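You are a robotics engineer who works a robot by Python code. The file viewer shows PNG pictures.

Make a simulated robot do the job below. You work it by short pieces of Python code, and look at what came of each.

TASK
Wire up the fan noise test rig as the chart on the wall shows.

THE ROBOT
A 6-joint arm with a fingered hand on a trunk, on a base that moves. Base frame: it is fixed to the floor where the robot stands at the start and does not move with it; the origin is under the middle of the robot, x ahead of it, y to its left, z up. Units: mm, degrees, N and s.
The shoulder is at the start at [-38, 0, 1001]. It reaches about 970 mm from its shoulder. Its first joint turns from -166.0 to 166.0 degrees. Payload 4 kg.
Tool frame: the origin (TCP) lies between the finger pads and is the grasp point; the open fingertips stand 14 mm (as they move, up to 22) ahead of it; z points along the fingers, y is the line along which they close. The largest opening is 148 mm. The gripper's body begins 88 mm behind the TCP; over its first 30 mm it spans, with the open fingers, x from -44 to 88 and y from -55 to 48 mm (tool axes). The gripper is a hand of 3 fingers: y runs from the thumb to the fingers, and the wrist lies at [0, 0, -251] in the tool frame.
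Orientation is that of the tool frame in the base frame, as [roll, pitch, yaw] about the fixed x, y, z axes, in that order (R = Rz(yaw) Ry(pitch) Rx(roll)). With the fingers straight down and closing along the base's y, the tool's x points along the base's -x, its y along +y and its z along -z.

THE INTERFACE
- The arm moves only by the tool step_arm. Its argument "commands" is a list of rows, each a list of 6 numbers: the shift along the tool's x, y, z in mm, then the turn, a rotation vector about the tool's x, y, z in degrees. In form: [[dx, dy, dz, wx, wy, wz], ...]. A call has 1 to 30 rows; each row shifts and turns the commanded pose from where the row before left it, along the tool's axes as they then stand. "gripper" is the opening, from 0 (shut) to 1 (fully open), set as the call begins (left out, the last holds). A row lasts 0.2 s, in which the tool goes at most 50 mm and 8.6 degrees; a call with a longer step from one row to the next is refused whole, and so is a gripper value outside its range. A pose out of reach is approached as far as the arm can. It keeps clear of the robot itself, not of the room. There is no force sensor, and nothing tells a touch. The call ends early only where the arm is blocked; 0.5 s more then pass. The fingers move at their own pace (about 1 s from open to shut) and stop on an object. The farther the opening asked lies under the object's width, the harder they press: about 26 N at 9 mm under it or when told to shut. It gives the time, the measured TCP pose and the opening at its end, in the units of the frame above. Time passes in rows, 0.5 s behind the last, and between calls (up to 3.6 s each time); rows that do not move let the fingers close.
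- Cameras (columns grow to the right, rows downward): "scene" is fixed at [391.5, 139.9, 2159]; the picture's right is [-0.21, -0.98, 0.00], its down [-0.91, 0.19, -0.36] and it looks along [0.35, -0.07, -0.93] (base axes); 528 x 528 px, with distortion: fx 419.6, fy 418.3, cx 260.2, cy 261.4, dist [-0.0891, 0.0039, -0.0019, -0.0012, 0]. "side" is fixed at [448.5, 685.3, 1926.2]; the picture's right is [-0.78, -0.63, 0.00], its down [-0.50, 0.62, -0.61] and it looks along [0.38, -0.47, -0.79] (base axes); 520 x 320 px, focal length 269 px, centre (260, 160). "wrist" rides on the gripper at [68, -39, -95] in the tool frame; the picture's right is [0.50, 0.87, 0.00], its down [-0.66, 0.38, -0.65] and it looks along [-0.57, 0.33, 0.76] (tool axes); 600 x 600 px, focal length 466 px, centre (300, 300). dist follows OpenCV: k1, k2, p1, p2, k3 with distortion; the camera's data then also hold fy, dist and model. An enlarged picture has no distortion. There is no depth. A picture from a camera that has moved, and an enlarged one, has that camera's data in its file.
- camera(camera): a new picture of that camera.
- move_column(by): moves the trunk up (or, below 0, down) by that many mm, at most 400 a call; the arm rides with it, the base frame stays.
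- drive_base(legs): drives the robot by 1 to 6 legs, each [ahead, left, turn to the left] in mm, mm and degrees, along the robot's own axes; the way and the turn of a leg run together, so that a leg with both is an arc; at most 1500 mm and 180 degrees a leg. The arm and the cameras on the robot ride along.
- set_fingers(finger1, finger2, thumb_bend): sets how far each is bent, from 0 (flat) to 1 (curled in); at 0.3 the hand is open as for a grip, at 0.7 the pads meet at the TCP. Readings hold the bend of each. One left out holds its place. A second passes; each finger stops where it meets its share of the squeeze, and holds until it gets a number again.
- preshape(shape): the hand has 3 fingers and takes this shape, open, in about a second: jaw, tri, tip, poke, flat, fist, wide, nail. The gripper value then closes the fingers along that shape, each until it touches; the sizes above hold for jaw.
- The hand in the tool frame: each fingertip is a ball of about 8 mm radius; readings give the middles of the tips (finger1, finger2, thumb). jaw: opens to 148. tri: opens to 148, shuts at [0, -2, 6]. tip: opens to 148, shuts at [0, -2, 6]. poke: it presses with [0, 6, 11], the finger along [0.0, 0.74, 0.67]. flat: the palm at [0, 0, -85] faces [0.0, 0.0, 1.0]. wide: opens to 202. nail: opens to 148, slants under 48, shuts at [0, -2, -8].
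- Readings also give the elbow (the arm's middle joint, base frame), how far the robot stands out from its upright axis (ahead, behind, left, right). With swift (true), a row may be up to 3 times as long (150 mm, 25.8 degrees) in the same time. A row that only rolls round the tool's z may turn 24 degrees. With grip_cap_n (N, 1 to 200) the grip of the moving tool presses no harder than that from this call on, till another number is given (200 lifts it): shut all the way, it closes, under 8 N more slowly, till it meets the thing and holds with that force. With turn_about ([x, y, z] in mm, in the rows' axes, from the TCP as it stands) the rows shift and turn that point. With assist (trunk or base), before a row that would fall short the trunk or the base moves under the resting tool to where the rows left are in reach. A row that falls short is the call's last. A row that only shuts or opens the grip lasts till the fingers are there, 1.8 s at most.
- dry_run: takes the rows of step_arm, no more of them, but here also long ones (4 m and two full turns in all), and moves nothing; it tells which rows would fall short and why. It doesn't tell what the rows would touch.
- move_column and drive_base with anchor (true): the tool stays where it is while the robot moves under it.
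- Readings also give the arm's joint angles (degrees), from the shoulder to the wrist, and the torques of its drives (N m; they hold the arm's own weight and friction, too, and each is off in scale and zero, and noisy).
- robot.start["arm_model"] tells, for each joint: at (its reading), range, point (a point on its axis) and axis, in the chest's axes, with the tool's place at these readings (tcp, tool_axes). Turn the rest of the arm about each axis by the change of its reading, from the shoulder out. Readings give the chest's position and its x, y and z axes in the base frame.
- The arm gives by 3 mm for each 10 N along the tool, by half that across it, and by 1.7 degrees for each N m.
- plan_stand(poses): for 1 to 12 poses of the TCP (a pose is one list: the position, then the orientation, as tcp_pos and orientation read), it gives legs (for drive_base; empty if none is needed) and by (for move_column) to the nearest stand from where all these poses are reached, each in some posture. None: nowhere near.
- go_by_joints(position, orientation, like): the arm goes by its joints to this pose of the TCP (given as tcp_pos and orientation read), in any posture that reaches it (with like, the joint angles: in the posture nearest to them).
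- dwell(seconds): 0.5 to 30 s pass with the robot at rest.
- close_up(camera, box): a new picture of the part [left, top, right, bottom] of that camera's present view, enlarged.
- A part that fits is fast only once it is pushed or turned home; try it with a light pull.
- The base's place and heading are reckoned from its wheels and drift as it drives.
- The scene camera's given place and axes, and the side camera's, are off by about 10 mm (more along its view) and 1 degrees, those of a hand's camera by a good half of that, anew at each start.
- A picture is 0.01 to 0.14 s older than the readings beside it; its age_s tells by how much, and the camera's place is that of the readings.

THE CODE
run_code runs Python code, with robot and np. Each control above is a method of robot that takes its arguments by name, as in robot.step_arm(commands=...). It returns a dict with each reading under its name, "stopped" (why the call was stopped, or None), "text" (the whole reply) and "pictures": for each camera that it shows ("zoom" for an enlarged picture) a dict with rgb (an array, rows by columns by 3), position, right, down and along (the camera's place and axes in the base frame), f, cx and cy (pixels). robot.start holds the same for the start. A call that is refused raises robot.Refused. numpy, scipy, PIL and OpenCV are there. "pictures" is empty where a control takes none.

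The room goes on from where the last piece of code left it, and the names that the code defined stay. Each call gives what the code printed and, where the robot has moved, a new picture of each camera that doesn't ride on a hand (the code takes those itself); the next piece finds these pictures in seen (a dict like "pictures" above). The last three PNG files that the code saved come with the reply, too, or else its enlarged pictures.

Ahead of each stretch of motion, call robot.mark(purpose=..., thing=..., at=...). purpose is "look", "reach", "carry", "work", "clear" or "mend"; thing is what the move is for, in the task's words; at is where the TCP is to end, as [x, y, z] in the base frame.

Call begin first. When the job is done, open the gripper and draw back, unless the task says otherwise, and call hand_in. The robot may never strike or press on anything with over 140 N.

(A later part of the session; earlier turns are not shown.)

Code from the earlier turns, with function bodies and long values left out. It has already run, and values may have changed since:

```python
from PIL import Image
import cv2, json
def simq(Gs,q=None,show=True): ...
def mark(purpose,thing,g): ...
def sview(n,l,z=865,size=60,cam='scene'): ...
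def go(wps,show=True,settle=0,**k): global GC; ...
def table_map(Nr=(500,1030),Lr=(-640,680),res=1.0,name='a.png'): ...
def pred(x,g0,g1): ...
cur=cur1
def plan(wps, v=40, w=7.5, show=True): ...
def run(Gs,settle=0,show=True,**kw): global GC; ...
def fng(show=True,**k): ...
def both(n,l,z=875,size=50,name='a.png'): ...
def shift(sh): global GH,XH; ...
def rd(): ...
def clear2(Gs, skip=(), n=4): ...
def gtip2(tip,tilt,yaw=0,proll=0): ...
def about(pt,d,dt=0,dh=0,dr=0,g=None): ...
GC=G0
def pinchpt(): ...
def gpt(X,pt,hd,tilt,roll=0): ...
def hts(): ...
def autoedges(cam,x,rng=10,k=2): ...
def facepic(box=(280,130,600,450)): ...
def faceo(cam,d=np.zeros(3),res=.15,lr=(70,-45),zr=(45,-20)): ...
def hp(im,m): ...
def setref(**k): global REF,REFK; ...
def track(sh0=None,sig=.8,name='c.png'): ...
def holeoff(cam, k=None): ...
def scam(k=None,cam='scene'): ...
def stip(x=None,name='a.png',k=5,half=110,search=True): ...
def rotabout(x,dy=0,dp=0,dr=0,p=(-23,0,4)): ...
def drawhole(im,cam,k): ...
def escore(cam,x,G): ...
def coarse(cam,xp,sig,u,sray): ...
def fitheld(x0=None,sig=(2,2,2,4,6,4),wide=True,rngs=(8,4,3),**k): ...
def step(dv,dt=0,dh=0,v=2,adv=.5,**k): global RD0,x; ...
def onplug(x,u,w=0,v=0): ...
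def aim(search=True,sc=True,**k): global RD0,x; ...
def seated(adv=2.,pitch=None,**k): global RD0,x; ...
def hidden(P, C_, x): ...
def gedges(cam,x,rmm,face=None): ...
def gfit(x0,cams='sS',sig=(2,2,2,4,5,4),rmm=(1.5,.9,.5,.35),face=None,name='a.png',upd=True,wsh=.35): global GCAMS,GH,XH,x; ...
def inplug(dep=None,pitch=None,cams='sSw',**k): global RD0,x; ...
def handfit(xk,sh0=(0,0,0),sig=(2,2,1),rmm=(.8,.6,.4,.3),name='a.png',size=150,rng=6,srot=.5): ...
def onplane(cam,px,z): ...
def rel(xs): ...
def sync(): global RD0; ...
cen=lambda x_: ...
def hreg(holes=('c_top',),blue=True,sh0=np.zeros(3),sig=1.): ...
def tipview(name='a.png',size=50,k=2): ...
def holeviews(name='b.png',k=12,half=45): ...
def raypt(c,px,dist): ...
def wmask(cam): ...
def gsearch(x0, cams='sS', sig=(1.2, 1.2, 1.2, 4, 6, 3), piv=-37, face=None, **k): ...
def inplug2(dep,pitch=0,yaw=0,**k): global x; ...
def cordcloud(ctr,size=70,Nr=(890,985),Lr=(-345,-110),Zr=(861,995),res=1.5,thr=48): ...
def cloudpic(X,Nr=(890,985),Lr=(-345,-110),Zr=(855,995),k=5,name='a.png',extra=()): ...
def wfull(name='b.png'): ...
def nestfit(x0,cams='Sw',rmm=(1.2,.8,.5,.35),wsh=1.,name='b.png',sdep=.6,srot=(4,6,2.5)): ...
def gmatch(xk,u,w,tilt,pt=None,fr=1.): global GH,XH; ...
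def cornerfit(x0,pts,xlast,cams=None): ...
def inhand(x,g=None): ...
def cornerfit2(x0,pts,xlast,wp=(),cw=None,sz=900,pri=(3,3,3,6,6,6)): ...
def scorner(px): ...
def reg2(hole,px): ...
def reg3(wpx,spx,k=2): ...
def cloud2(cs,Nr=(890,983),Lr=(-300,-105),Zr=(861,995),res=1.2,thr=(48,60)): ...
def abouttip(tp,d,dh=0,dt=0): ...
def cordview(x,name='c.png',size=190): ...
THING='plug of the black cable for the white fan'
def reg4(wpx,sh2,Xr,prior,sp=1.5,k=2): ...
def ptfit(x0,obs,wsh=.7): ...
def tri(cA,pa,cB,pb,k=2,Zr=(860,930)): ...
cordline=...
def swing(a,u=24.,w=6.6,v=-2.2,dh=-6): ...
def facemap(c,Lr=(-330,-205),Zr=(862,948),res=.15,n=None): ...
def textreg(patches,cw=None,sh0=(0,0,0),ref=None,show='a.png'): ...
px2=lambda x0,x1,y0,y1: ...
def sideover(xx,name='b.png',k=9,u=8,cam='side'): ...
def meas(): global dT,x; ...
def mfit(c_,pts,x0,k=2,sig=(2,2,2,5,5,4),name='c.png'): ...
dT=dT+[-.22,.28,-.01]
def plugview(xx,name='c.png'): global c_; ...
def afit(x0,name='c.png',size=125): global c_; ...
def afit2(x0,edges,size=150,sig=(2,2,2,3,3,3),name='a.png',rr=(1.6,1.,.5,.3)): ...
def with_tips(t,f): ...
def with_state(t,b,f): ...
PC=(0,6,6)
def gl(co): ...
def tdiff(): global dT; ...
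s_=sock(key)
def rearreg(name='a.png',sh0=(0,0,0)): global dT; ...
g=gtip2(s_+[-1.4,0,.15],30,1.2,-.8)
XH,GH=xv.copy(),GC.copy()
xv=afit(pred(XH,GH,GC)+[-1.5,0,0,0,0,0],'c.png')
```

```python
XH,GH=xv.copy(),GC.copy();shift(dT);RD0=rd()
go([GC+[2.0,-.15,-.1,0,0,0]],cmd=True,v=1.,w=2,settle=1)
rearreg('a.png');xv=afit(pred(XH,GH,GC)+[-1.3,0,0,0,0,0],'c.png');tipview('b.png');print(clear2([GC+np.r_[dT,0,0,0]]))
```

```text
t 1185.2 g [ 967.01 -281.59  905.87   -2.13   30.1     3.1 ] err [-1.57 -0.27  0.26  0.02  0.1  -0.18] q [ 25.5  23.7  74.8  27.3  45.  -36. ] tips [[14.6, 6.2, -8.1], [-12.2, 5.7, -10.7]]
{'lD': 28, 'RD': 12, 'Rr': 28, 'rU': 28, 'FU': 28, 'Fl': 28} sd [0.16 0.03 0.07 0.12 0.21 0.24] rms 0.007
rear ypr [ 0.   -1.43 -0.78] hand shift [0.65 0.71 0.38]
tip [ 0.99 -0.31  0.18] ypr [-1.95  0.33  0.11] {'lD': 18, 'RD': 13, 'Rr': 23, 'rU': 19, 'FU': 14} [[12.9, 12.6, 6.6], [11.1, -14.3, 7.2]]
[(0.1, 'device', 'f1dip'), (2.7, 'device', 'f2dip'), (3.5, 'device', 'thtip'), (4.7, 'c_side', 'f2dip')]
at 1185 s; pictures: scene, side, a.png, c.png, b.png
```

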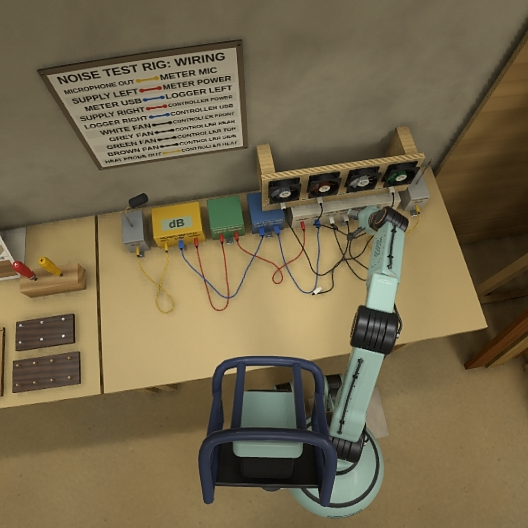

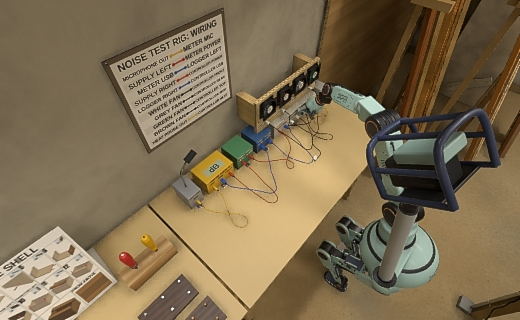

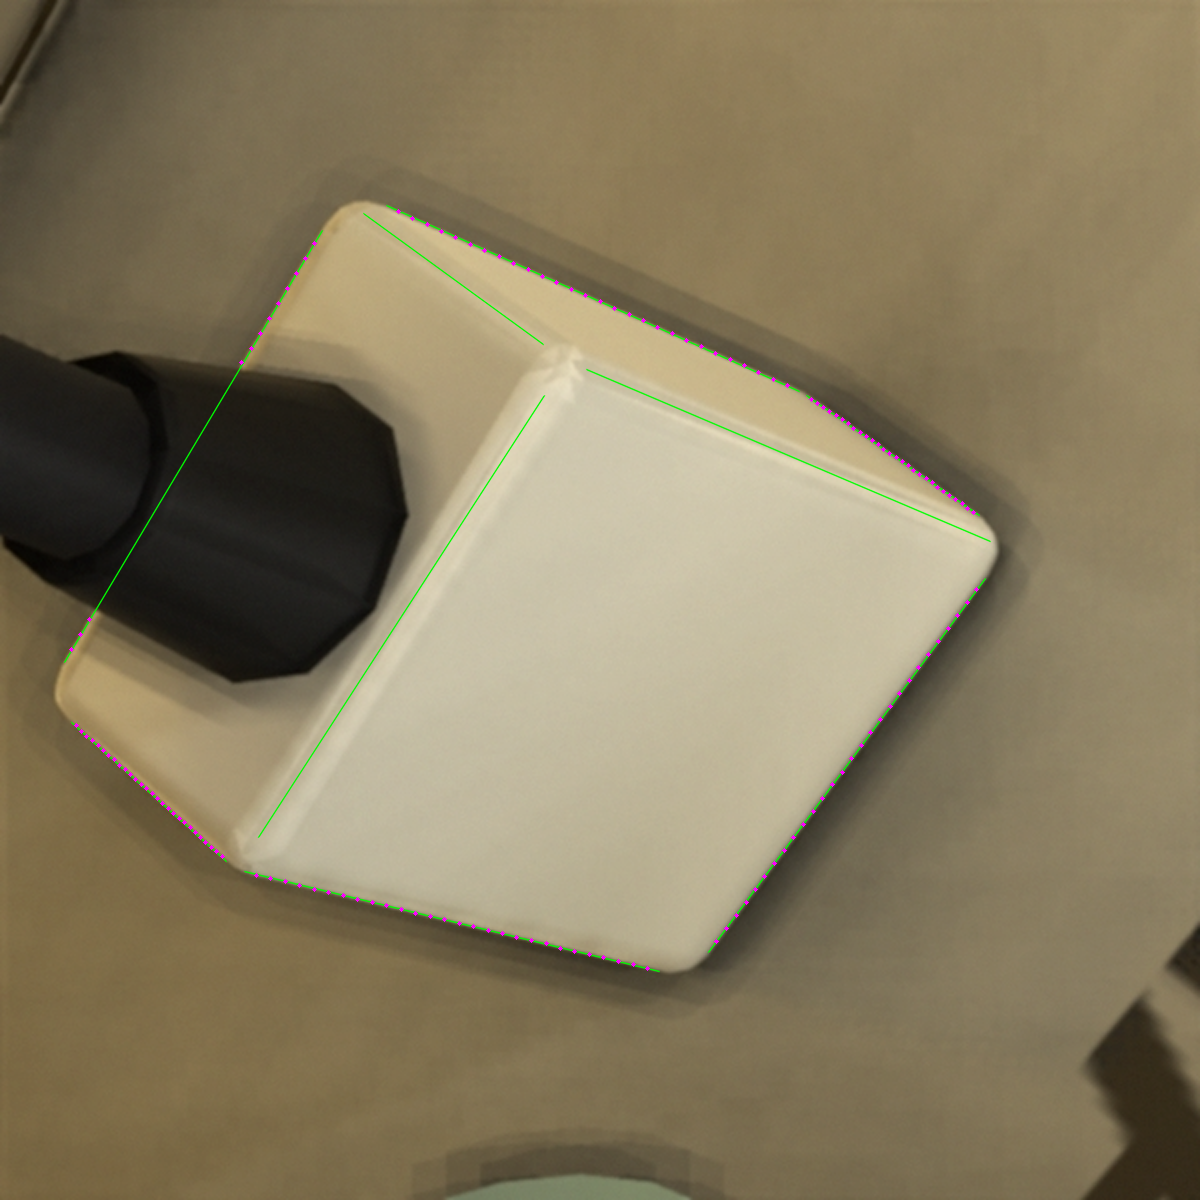

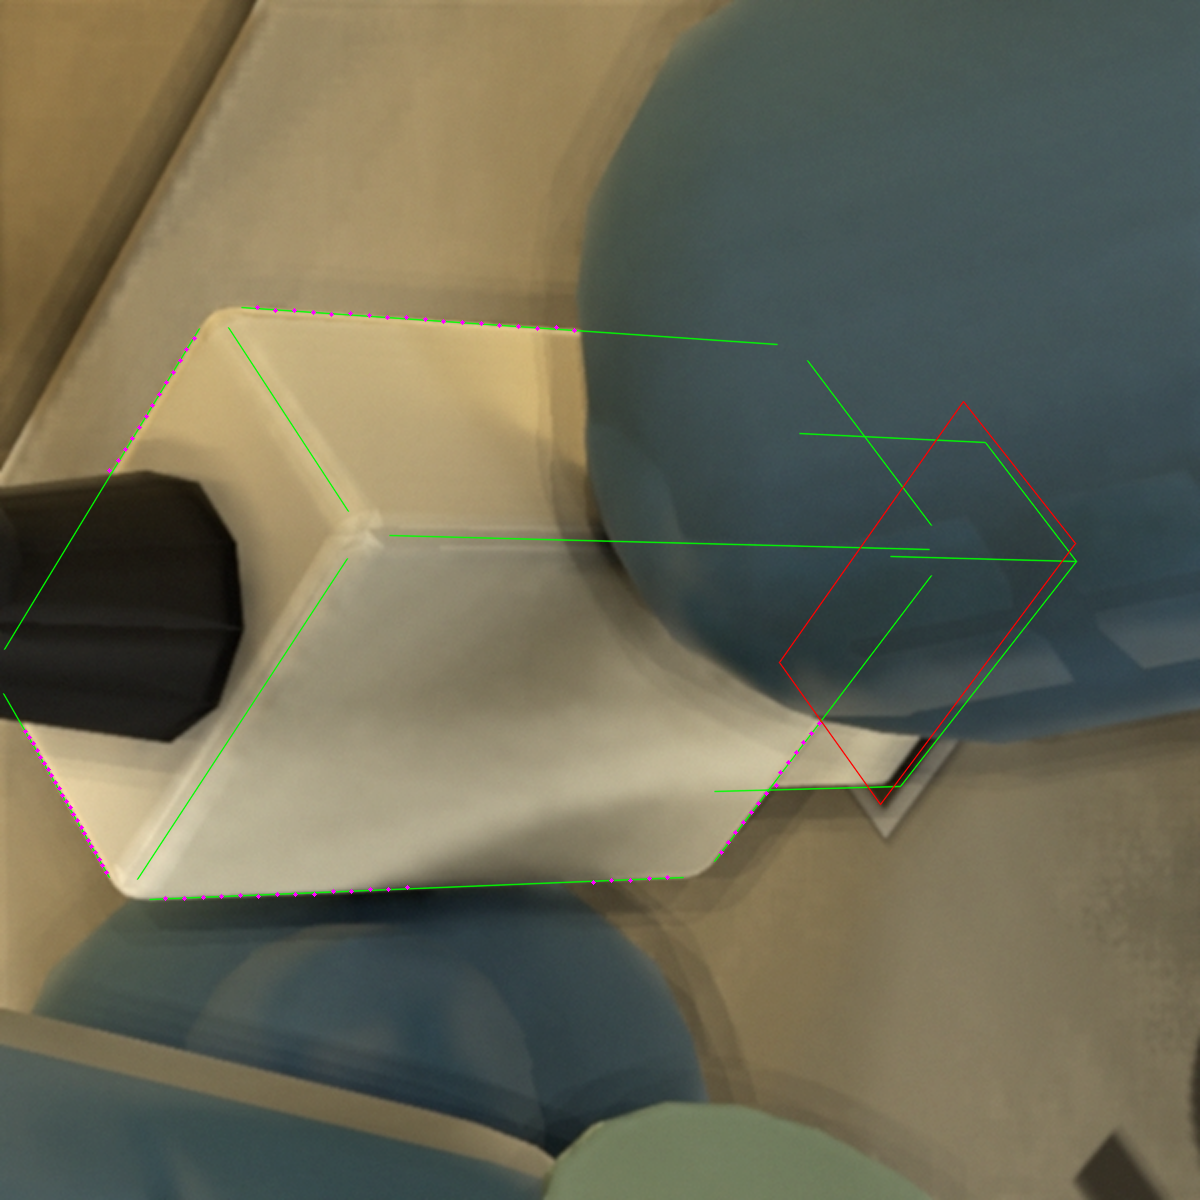

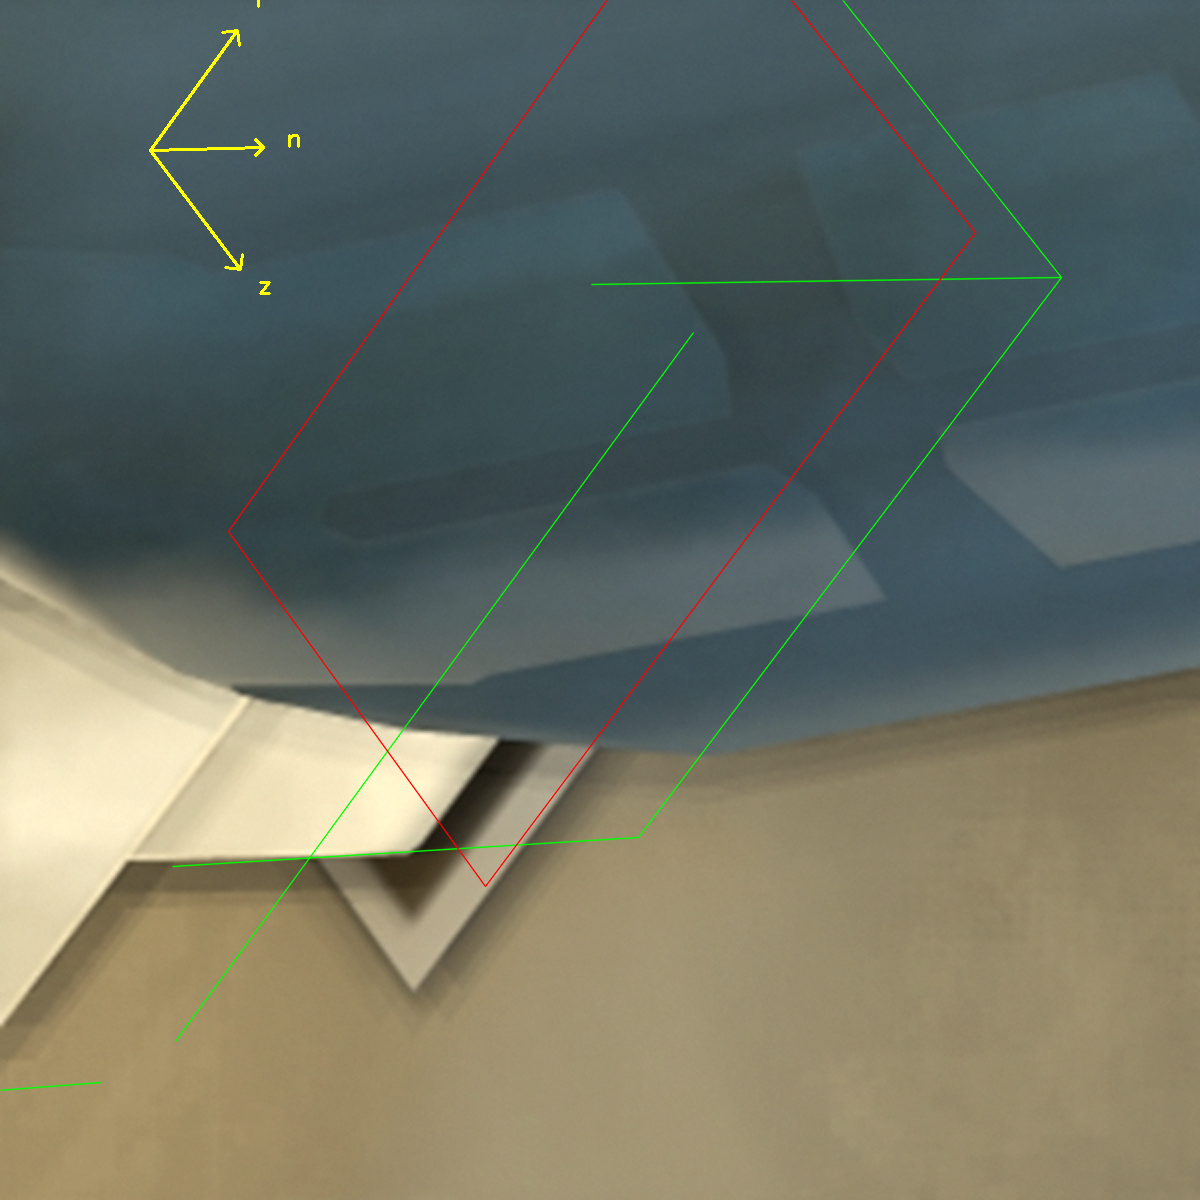

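```python
XH,GH=xv.copy(),GC.copy();shift(dT+[0,.3,-.2]);RD0=rd();pp=pinchpt()
Gs=np.array([about(pp,np.array(d_,float),dt=t_,dh=h_,dr=r_) for d_,t_,h_,r_ in (((-.8,0,.8),0,0,0),((-5.5,0,14),1,0,0),((-14,0,29),7,0,-1),((-22,0,34),12,.5,-2),((-24,0,34),14,1,-3))])
mark('clear',THING,Gs[-1]);print(clear2(Gs[1:]))
run(Gs,gripper=.16,grip_cap_n=18,settle=1);print(cur['bend'],cur['fingertips'])
fng(a=.63,b=.63,t=1)
wfull('c.png')
xk,sh=nestfit(np.r_[s_+[1.,0,0],-1,2,0],rmm=(1.8,1.2,.8,.5,.35));both(*(s_+[-25,10,-10]),40,'a.png')
```

```text
[(5.7, 'device', 'f1dip'), (8.3, 'device', 'f2dip'), (9.4, 'device', 'thtip'), (16.3, 'c_side', 'f2dip')]
t 1186.7 g [ 943.98 -283.53  940.46   -1.03   44.1     0.6 ] err [-1.32 -3.22  0.1   0.12  0.1   0.32] q [ 28.2  14.   92.   51.4  30.3 -62.3] tips [[16.9, 10.0, -8.3], [-17.2, 10.5, -8.3]]
[0.69, 0.69, 0.57] [[16.9, 10.0, -8.3], [-17.2, 10.5, -8.3], [-0.4, -18.0, -8.1]]
t 1188.0 bend [0.7, 0.7, 0.93] [[12.6, 6.3, -0.9], [-10.5, 7.5, -1.1], [-0.4, 19.5, -30.1]] w 18.5
nest [ 1.17  0.01 -0.  ] [-3.9  -0.69  1.02] hand shift [-0.01 -0.02 -0.01]
at 1188 s; pictures: scene, side, c.png, b.png, a.png
```

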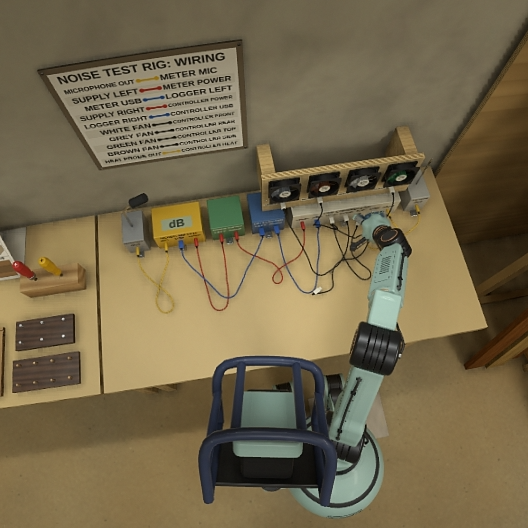

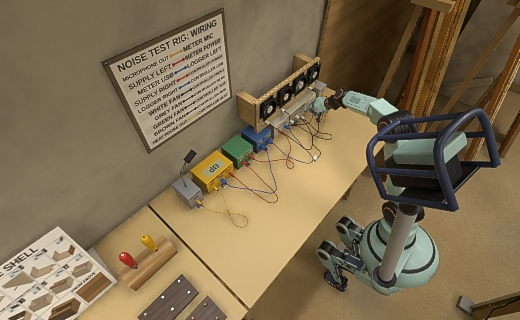

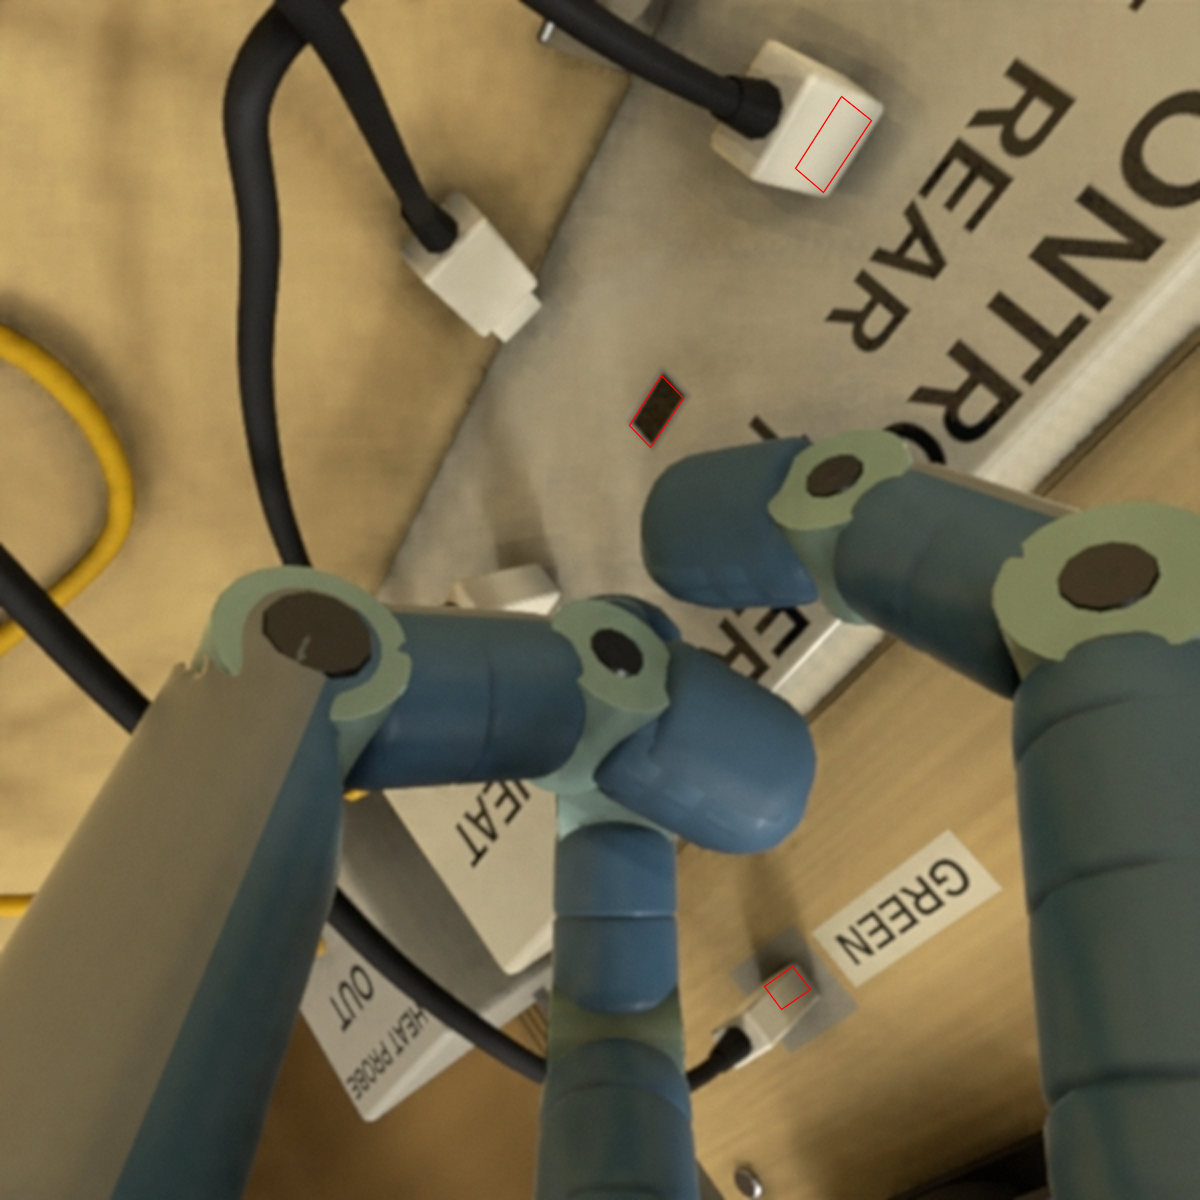

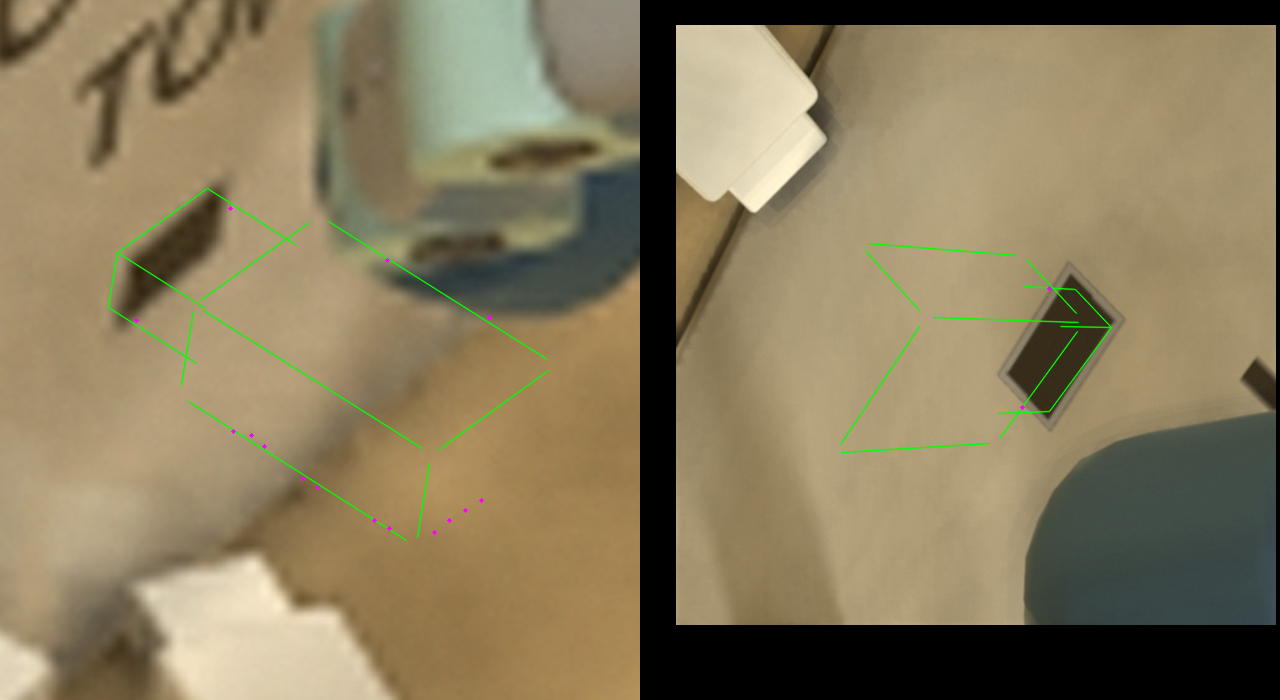

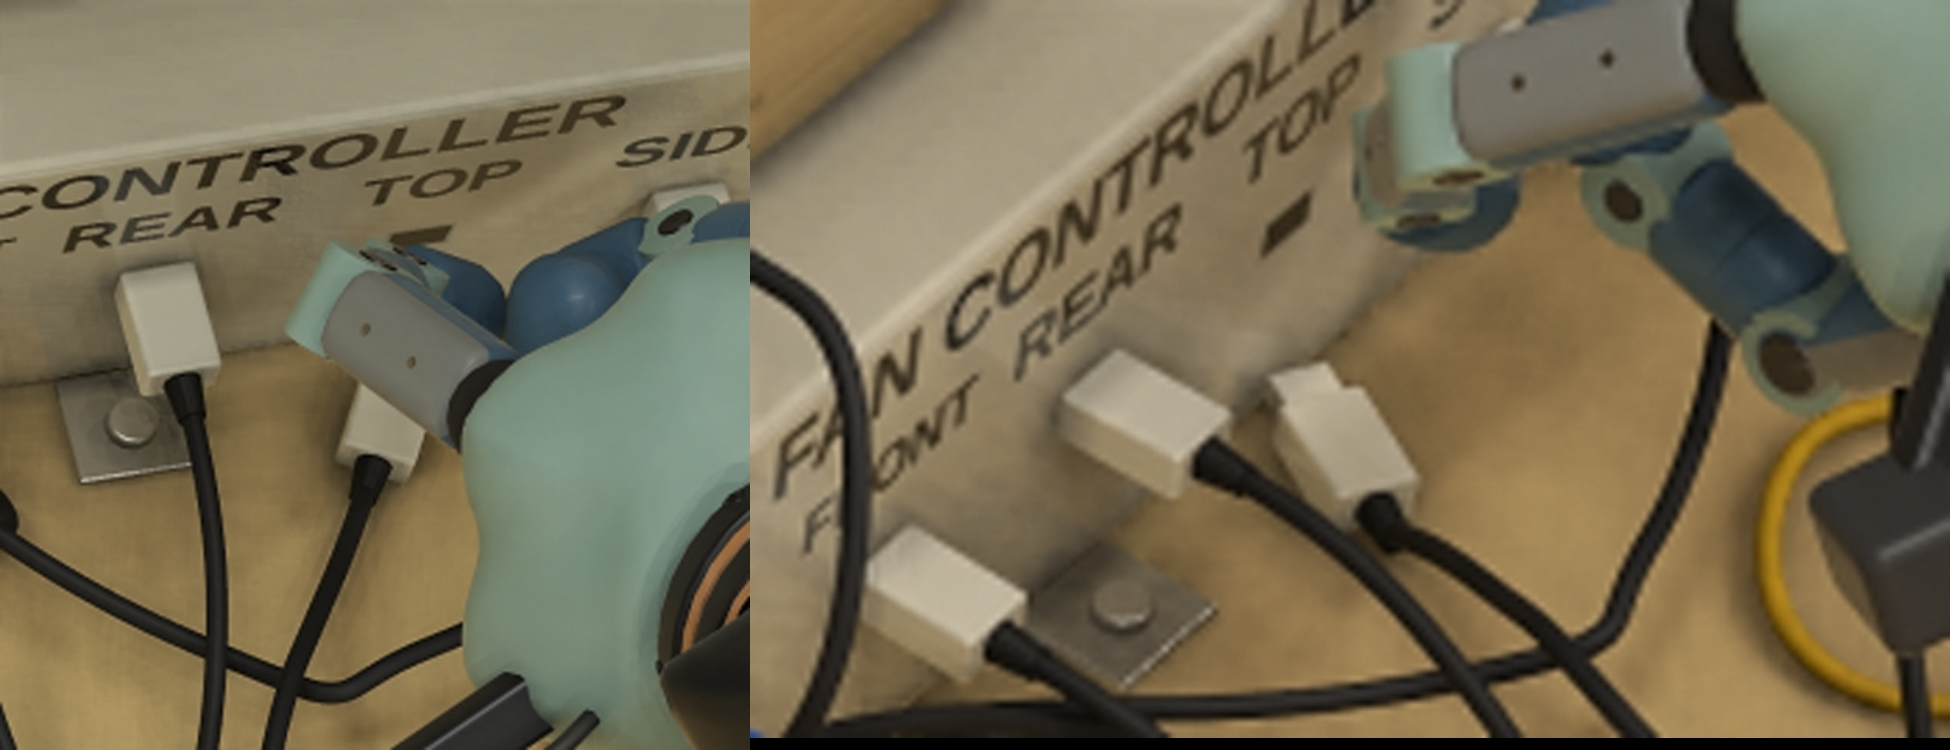

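```python
cA=sview(895,-250,885,40);cB=sview(895,-250,885,34,'side')
for c,nm in ((cA,'a.png'),(cB,'b.png')):
    Image.fromarray(cv2.resize(np.clip(c['rgb']*1.4,0,255).astype(np.uint8),None,fx=2,fy=2,interpolation=cv2.INTER_CUBIC)).save(nm)
t=table_map((700,1030),(-420,-60),.33,'c.png')
```

```text
at 1188 s; pictures: a.png, b.png, c.png
```

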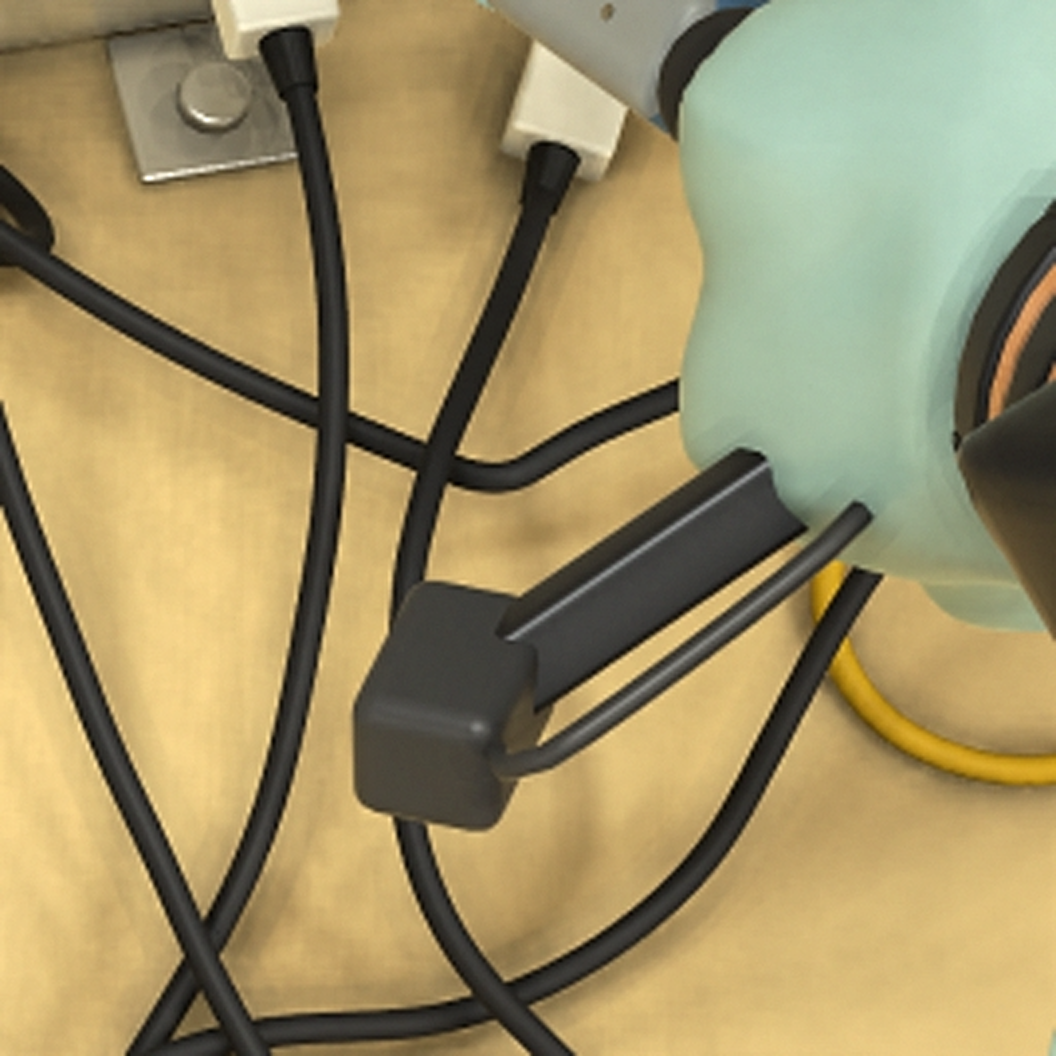

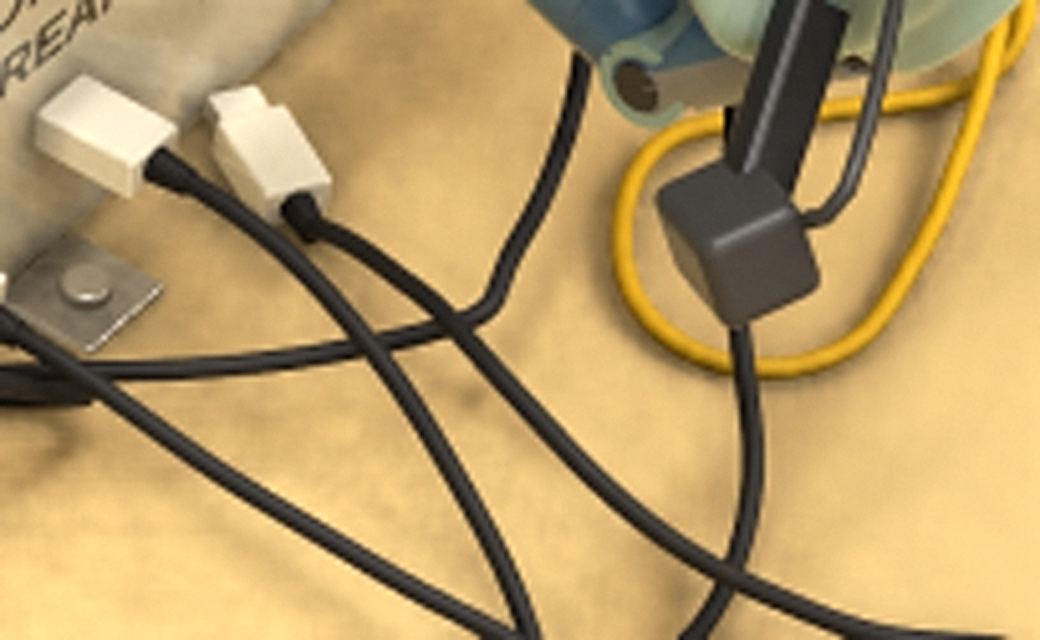

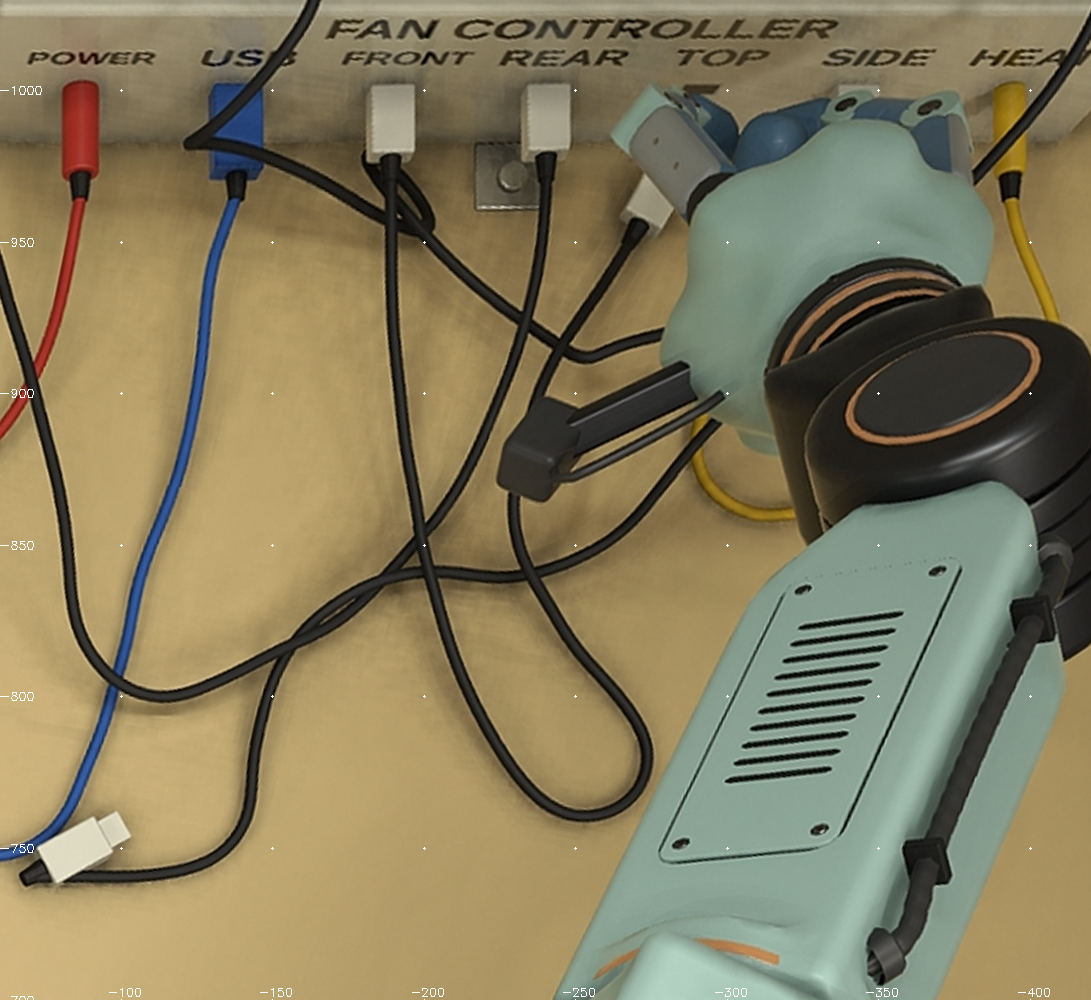

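```python
K2a=tri(cA,[(535,215),(505,290),(470,375),(437,465),(415,540),(405,595),(412,840),(440,925)],cB,[(318,230),(380,265),(450,320),(520,395),(590,470),(660,535),(730,578),(820,615)]);print(K2a)
K3a=tri(cA,[(332,420),(325,550),(300,700),(255,850)],cB,[(190,185),(270,240),(340,310),(400,385),(460,480),(505,570),(530,635)]);print(K3a)
from scipy.interpolate import interp1d
XC=np.r_[884.,interp1d(K2a[:,0],K2a[:,1:3].T,kind='quadratic')(884.)];print(XC)
gC=gpt(XC+[0,0,-.6],PC,-20,32);mark('mend',THING,gC)
Gs,ok=plan([gpt(XC+[30,-24,36],PC,-12,38),gpt(XC+[3,-2,18],PC,-20,32),gC],v=16,w=6);simq(Gs);print(clear2(Gs))
if ok and abs(XC[1]+228)<5 and abs(XC[2]-895)<5:
    run(Gs,settle=1);print(cur['bend'],cur['fingertips'])
    cordline(K2a[2:,:3],'c.png',size=300)
```

```text
[[ 947.  -265.5  867.2    0.1    1.5]
 [ 932.4 -255.5  878.5    0.3    1.8]
 [ 917.  -244.8  889.     0.1    1.5]
 [ 902.2 -235.2  897.     0.2    1.5]
 [ 891.  -228.8  900.8    0.1    1.5]
 [ 883.5 -225.6  901.5    0.1    1.5]
 [ 853.2 -220.3  895.     0.3    1.5]
 [ 843.  -222.4  890.5    0.4    2. ]]
[[ 912.  -224.6  893.2    0.2    1.5]
 [ 896.6 -221.   888.     0.1    1.5]
 [ 879.3 -214.8  881.5    0.3    2. ]
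 [ 862.3 -206.   875.2    0.2    1.8]]
[ 884.   -225.79  901.49]
9 rows 1 0 every row is in reach []
n 9 end q [ 17.   5. 103.   3.  27.   2.] min [ 17.   5.  93.   3.  27. -57.] max [ 27.  13. 103.  47.  30.   2.] step [ 2.  2.  2. 10.  2. 13.] err 0.0
[(30.6, 'device', 'f1tip'), (31.0, 'device', 'f2tip'), (37.4, 'c_rear', 'f1tip'), (38.6, 'table', 'f1tip')]
at 1188 s; pictures: scene, side
```

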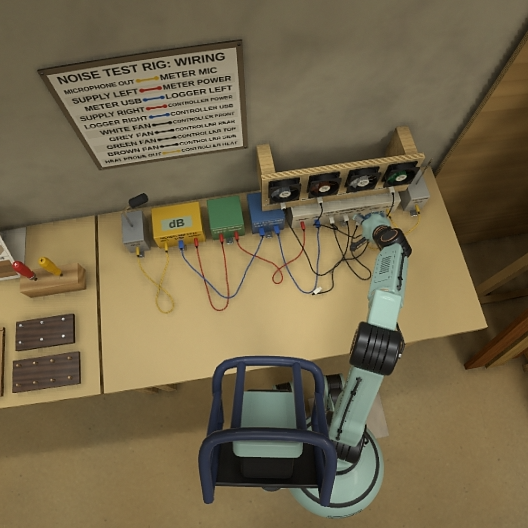

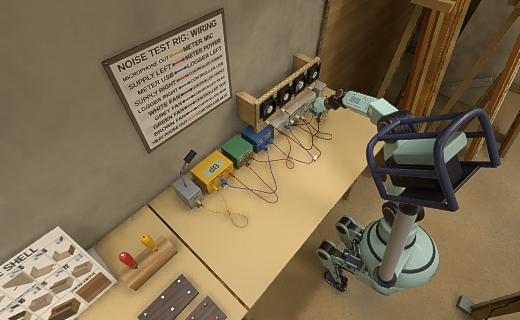

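```python
run(Gs,settle=0);print(cur['bend'],cur['fingertips'])
fng(a=.725,b=.725);cordline(K2a[2:,:3],'a.png',size=260)
pp=pinchpt()
wp=[gpt(XC+[5,-4,14],pp,-20,32),gpt(np.array([899,-246,955.]),pp,-24,32),gpt(np.array([893,-248,1004.]),pp,-24,32),gpt(np.array([835,-257,1016.]),pp,-32,32),gpt(np.array([778,-295,1006.]),pp,-56,32),gpt(np.array([765,-385,976.]),pp,-92,32)]
mark('mend',THING,wp[-1])
Gs,ok=plan(wp,v=20,w=5.5);simq(Gs);print(clear2(Gs))
if ok: run(Gs,settle=3)
wfull('b.png');both(765,-430,900,60,'c.png')
```

```text
t 1190.1 g [ 876.11 -226.97  913.25  -20.03   31.8     0.3 ] err [-2.11 -3.29 -0.31 -0.03 -0.2   0.3 ] q [ 17.2   5.2 103.3   4.   27.1   1.3] tips [[18.0, 9.0, 6.3], [-19.1, 11.1, 6.1]]
[0.63, 0.62, 1.0] [[18.0, 9.0, 6.3], [-19.1, 11.1, 6.1], [0.6, 27.5, -39.4]]
t 1191.4 bend [0.7, 0.7, 1.0] [[8.9, 3.2, 5.9], [-7.5, 2.6, 5.4], [-1.2, 28.0, -41.4]] w 38.2
22 rows 1 0 every row is in reach []
n 22 end q [ 26.   8.  87. -27.  63.  78.] min [ 17.  -7.  87. -27.  29.   2.] max [ 26.   8. 101.   3.  63.  78.] step [1. 3. 3. 4. 3. 7.] err 0.0
[(39.5, 'table', 'f1tip'), (39.6, 'table', 'f2tip'), (58.7, 'table', 'thpip'), (60.5, 'c_rear', 'f1tip')]
t 1196.9 g [ 761.69 -384.94  988.56  -91.93   32.     -0.2 ] err [-2.73 -3.29 -1.45  0.07  0.   -0.2 ] q [ 25.8   8.   86.7 -26.7  63.   77.3] tips [[8.3, 3.3, 5.2], [-7.5, 2.6, 5.4]]
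at 1197 s; pictures: scene, side, a.png, b.png, c.png
```

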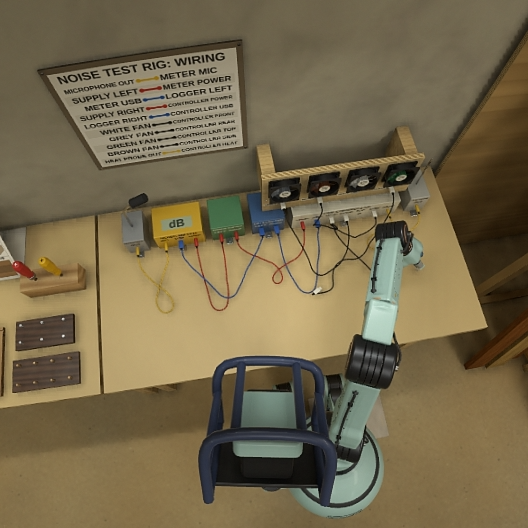

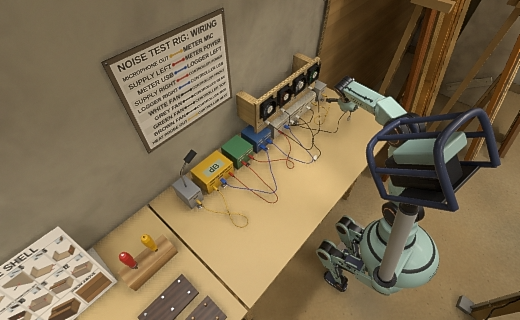

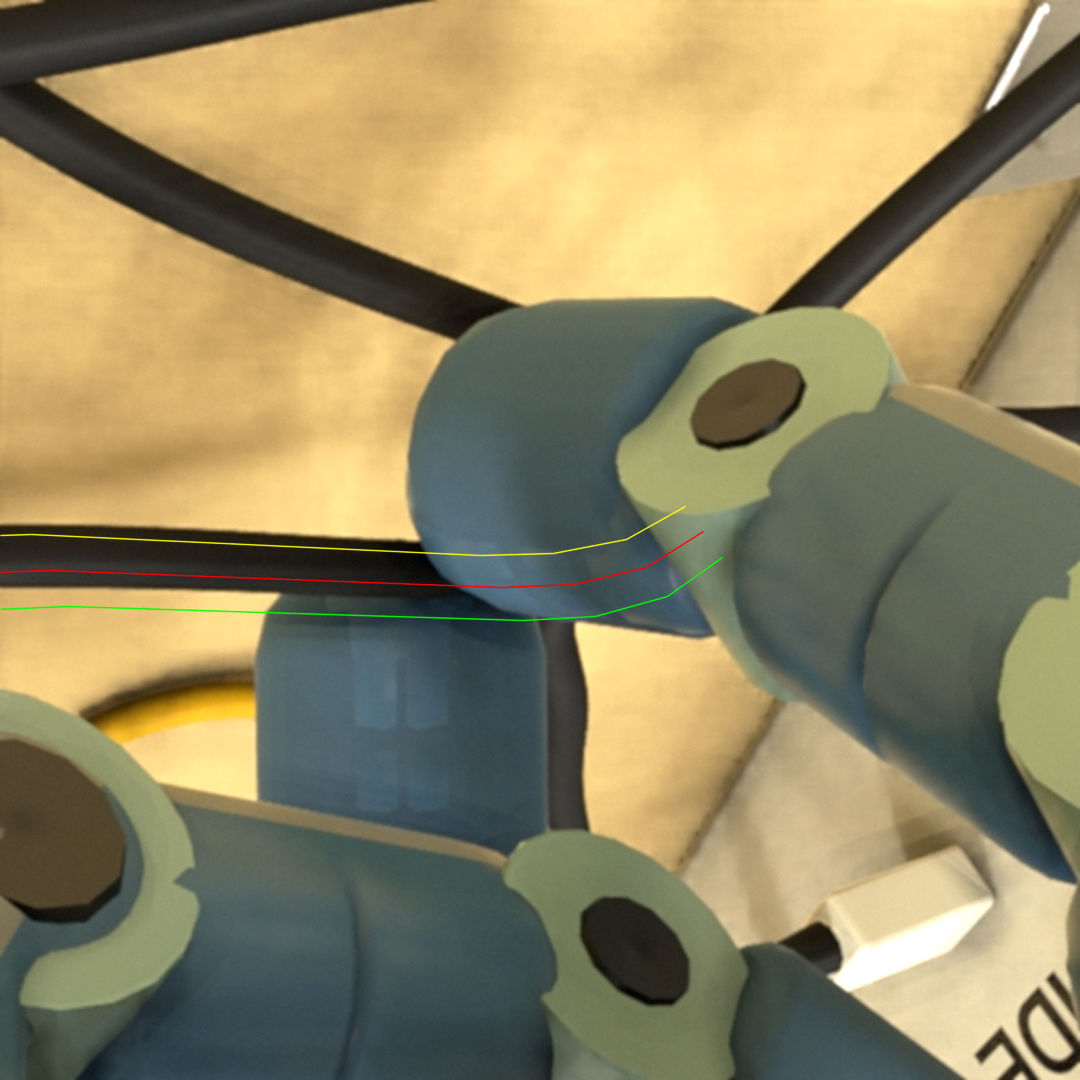

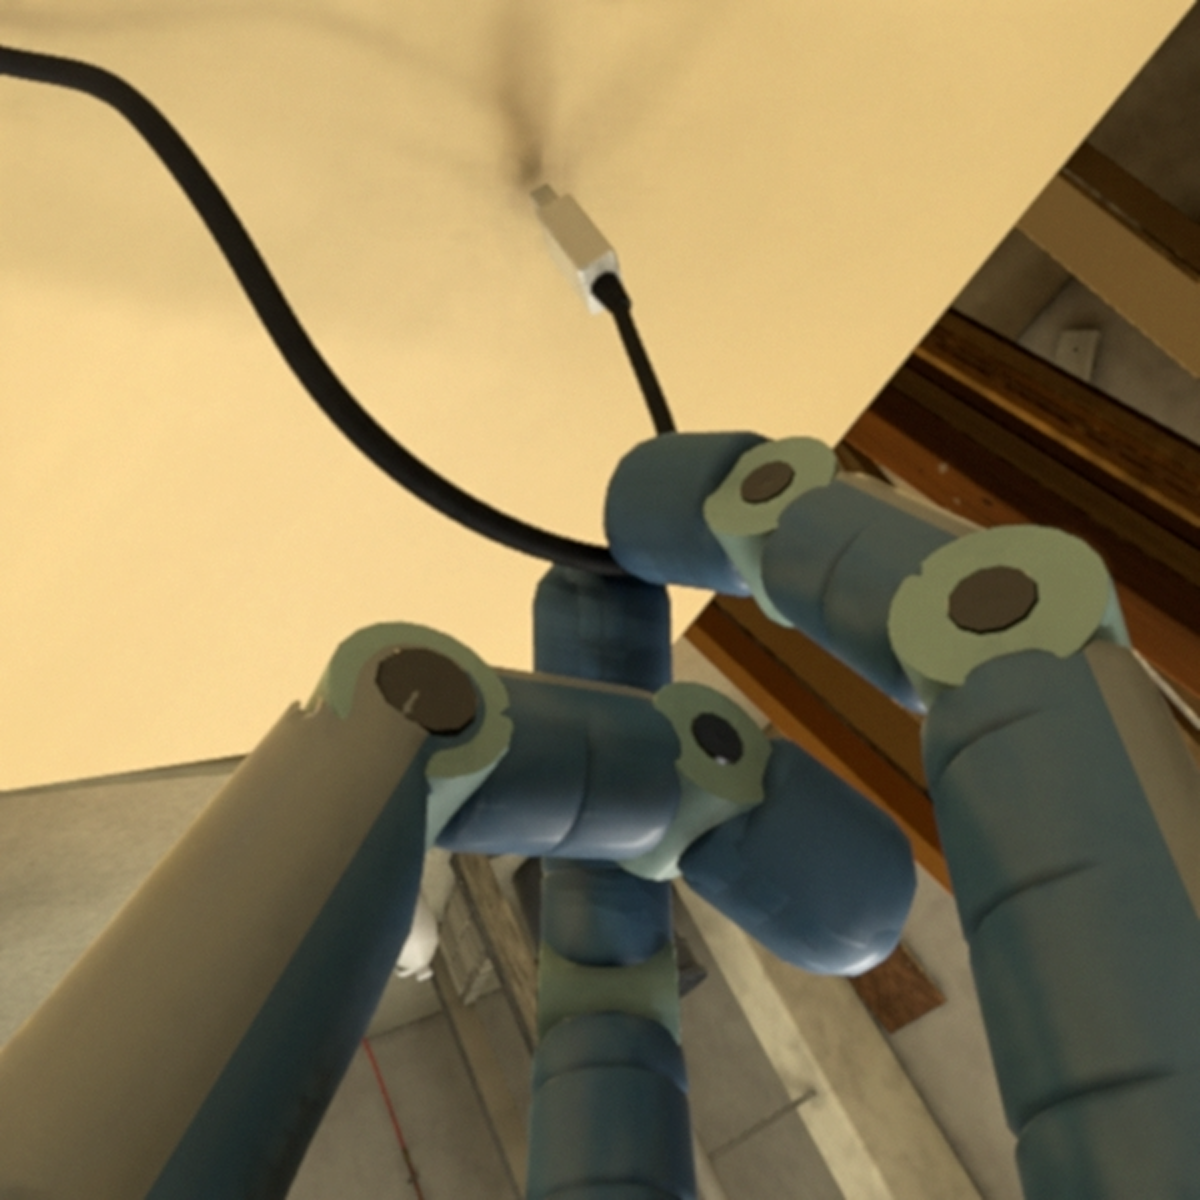

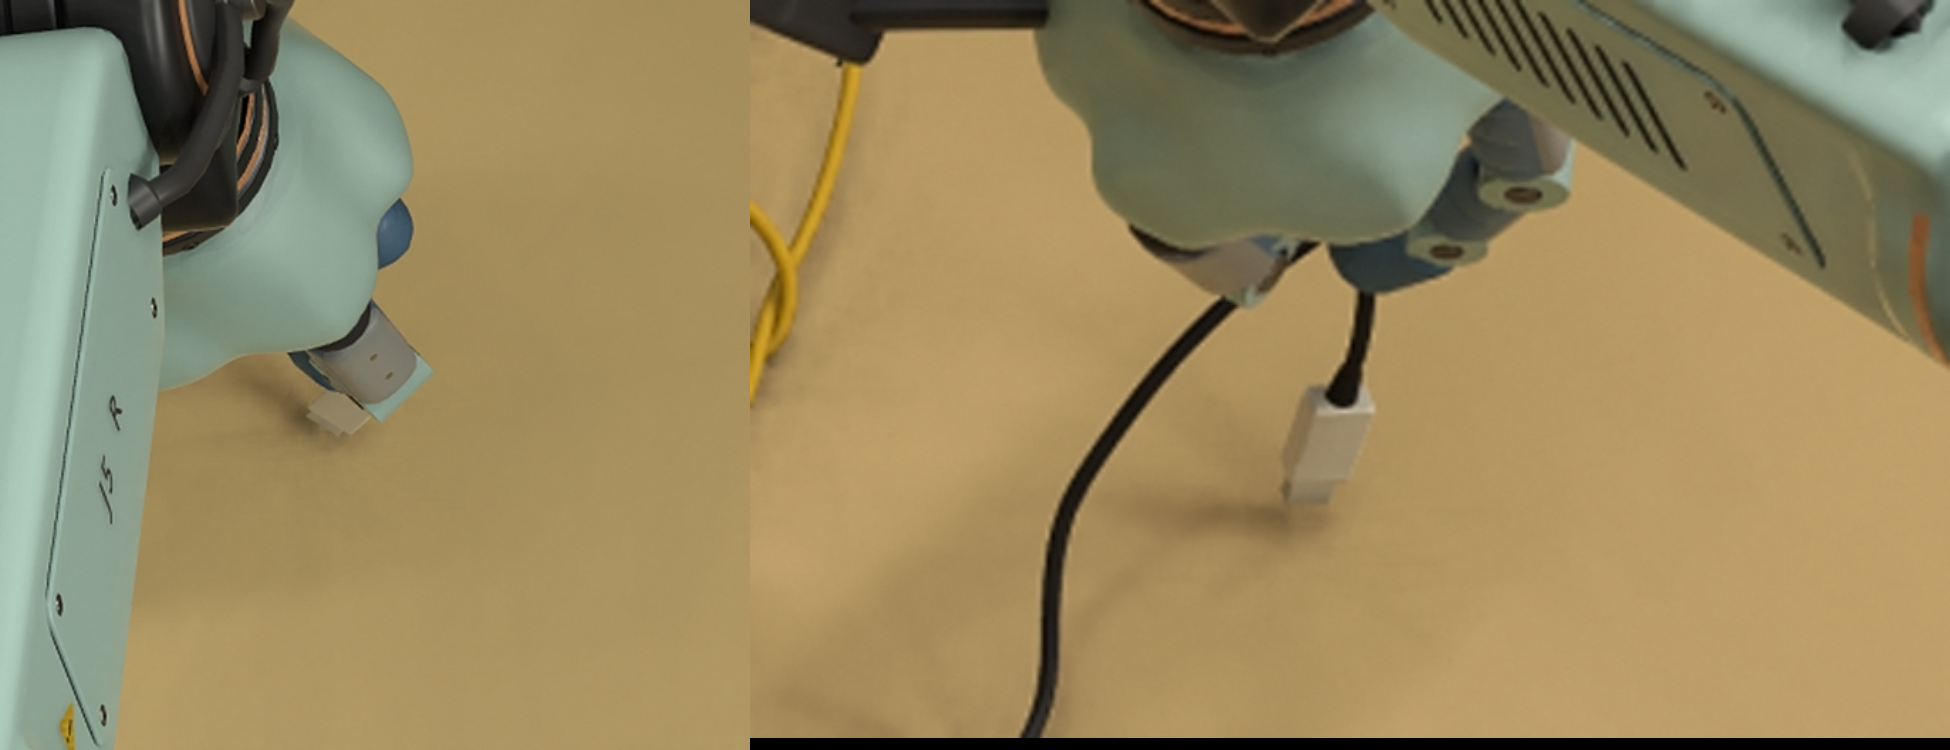

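```python
T=np.array([763,-435,860.]);dv=np.array([.33,-.944,0])
wp=[gpt(T-np.array([.05,-1,0])*55+[0,0,105],pp,-90,32)]+[gpt(T-dv*a+[0,0,b],pp,h,32) for a,b,h in ((80,86,-86),(107,56,-84),(122,30,-84),(130,16,-84))]
mark('mend',THING,wp[-1])
Gs,ok=plan(wp,v=13,w=4);simq(Gs);print(clear2(Gs))
if ok: run(Gs,settle=1)
wfull('b.png');both(760,-410,870,50,'a.png');t=table_map((620,1030),(-560,-60),.42,'c.png')
```

```text
13 rows 1 0 every row is in reach []
n 13 end q [ 18.   1. 114. -37.  45.  91.] min [ 18.   0.  88. -37.  45.  77.] max [ 25.   7. 114. -27.  62.  91.] step [1. 2. 4. 1. 3. 2.] err 0.0
[(7.8, 'table', 'f2tip'), (8.3, 'table', 'f1tip'), (26.9, 'table', 'thpip'), (64.7, 'table', 'cam')]
t 1200.5 g [ 717.04 -311.04  889.76  -84.23   31.9    -0.1 ] err [-2.02 -2.   -0.26 -0.23 -0.1  -0.1 ] q [ 18.4   0.8 114.  -36.4  45.2  91. ] tips [[8.3, 3.3, 5.2], [-7.5, 2.6, 5.4]]
at 1200 s; pictures: scene, side, b.png, a.png, c.png
```

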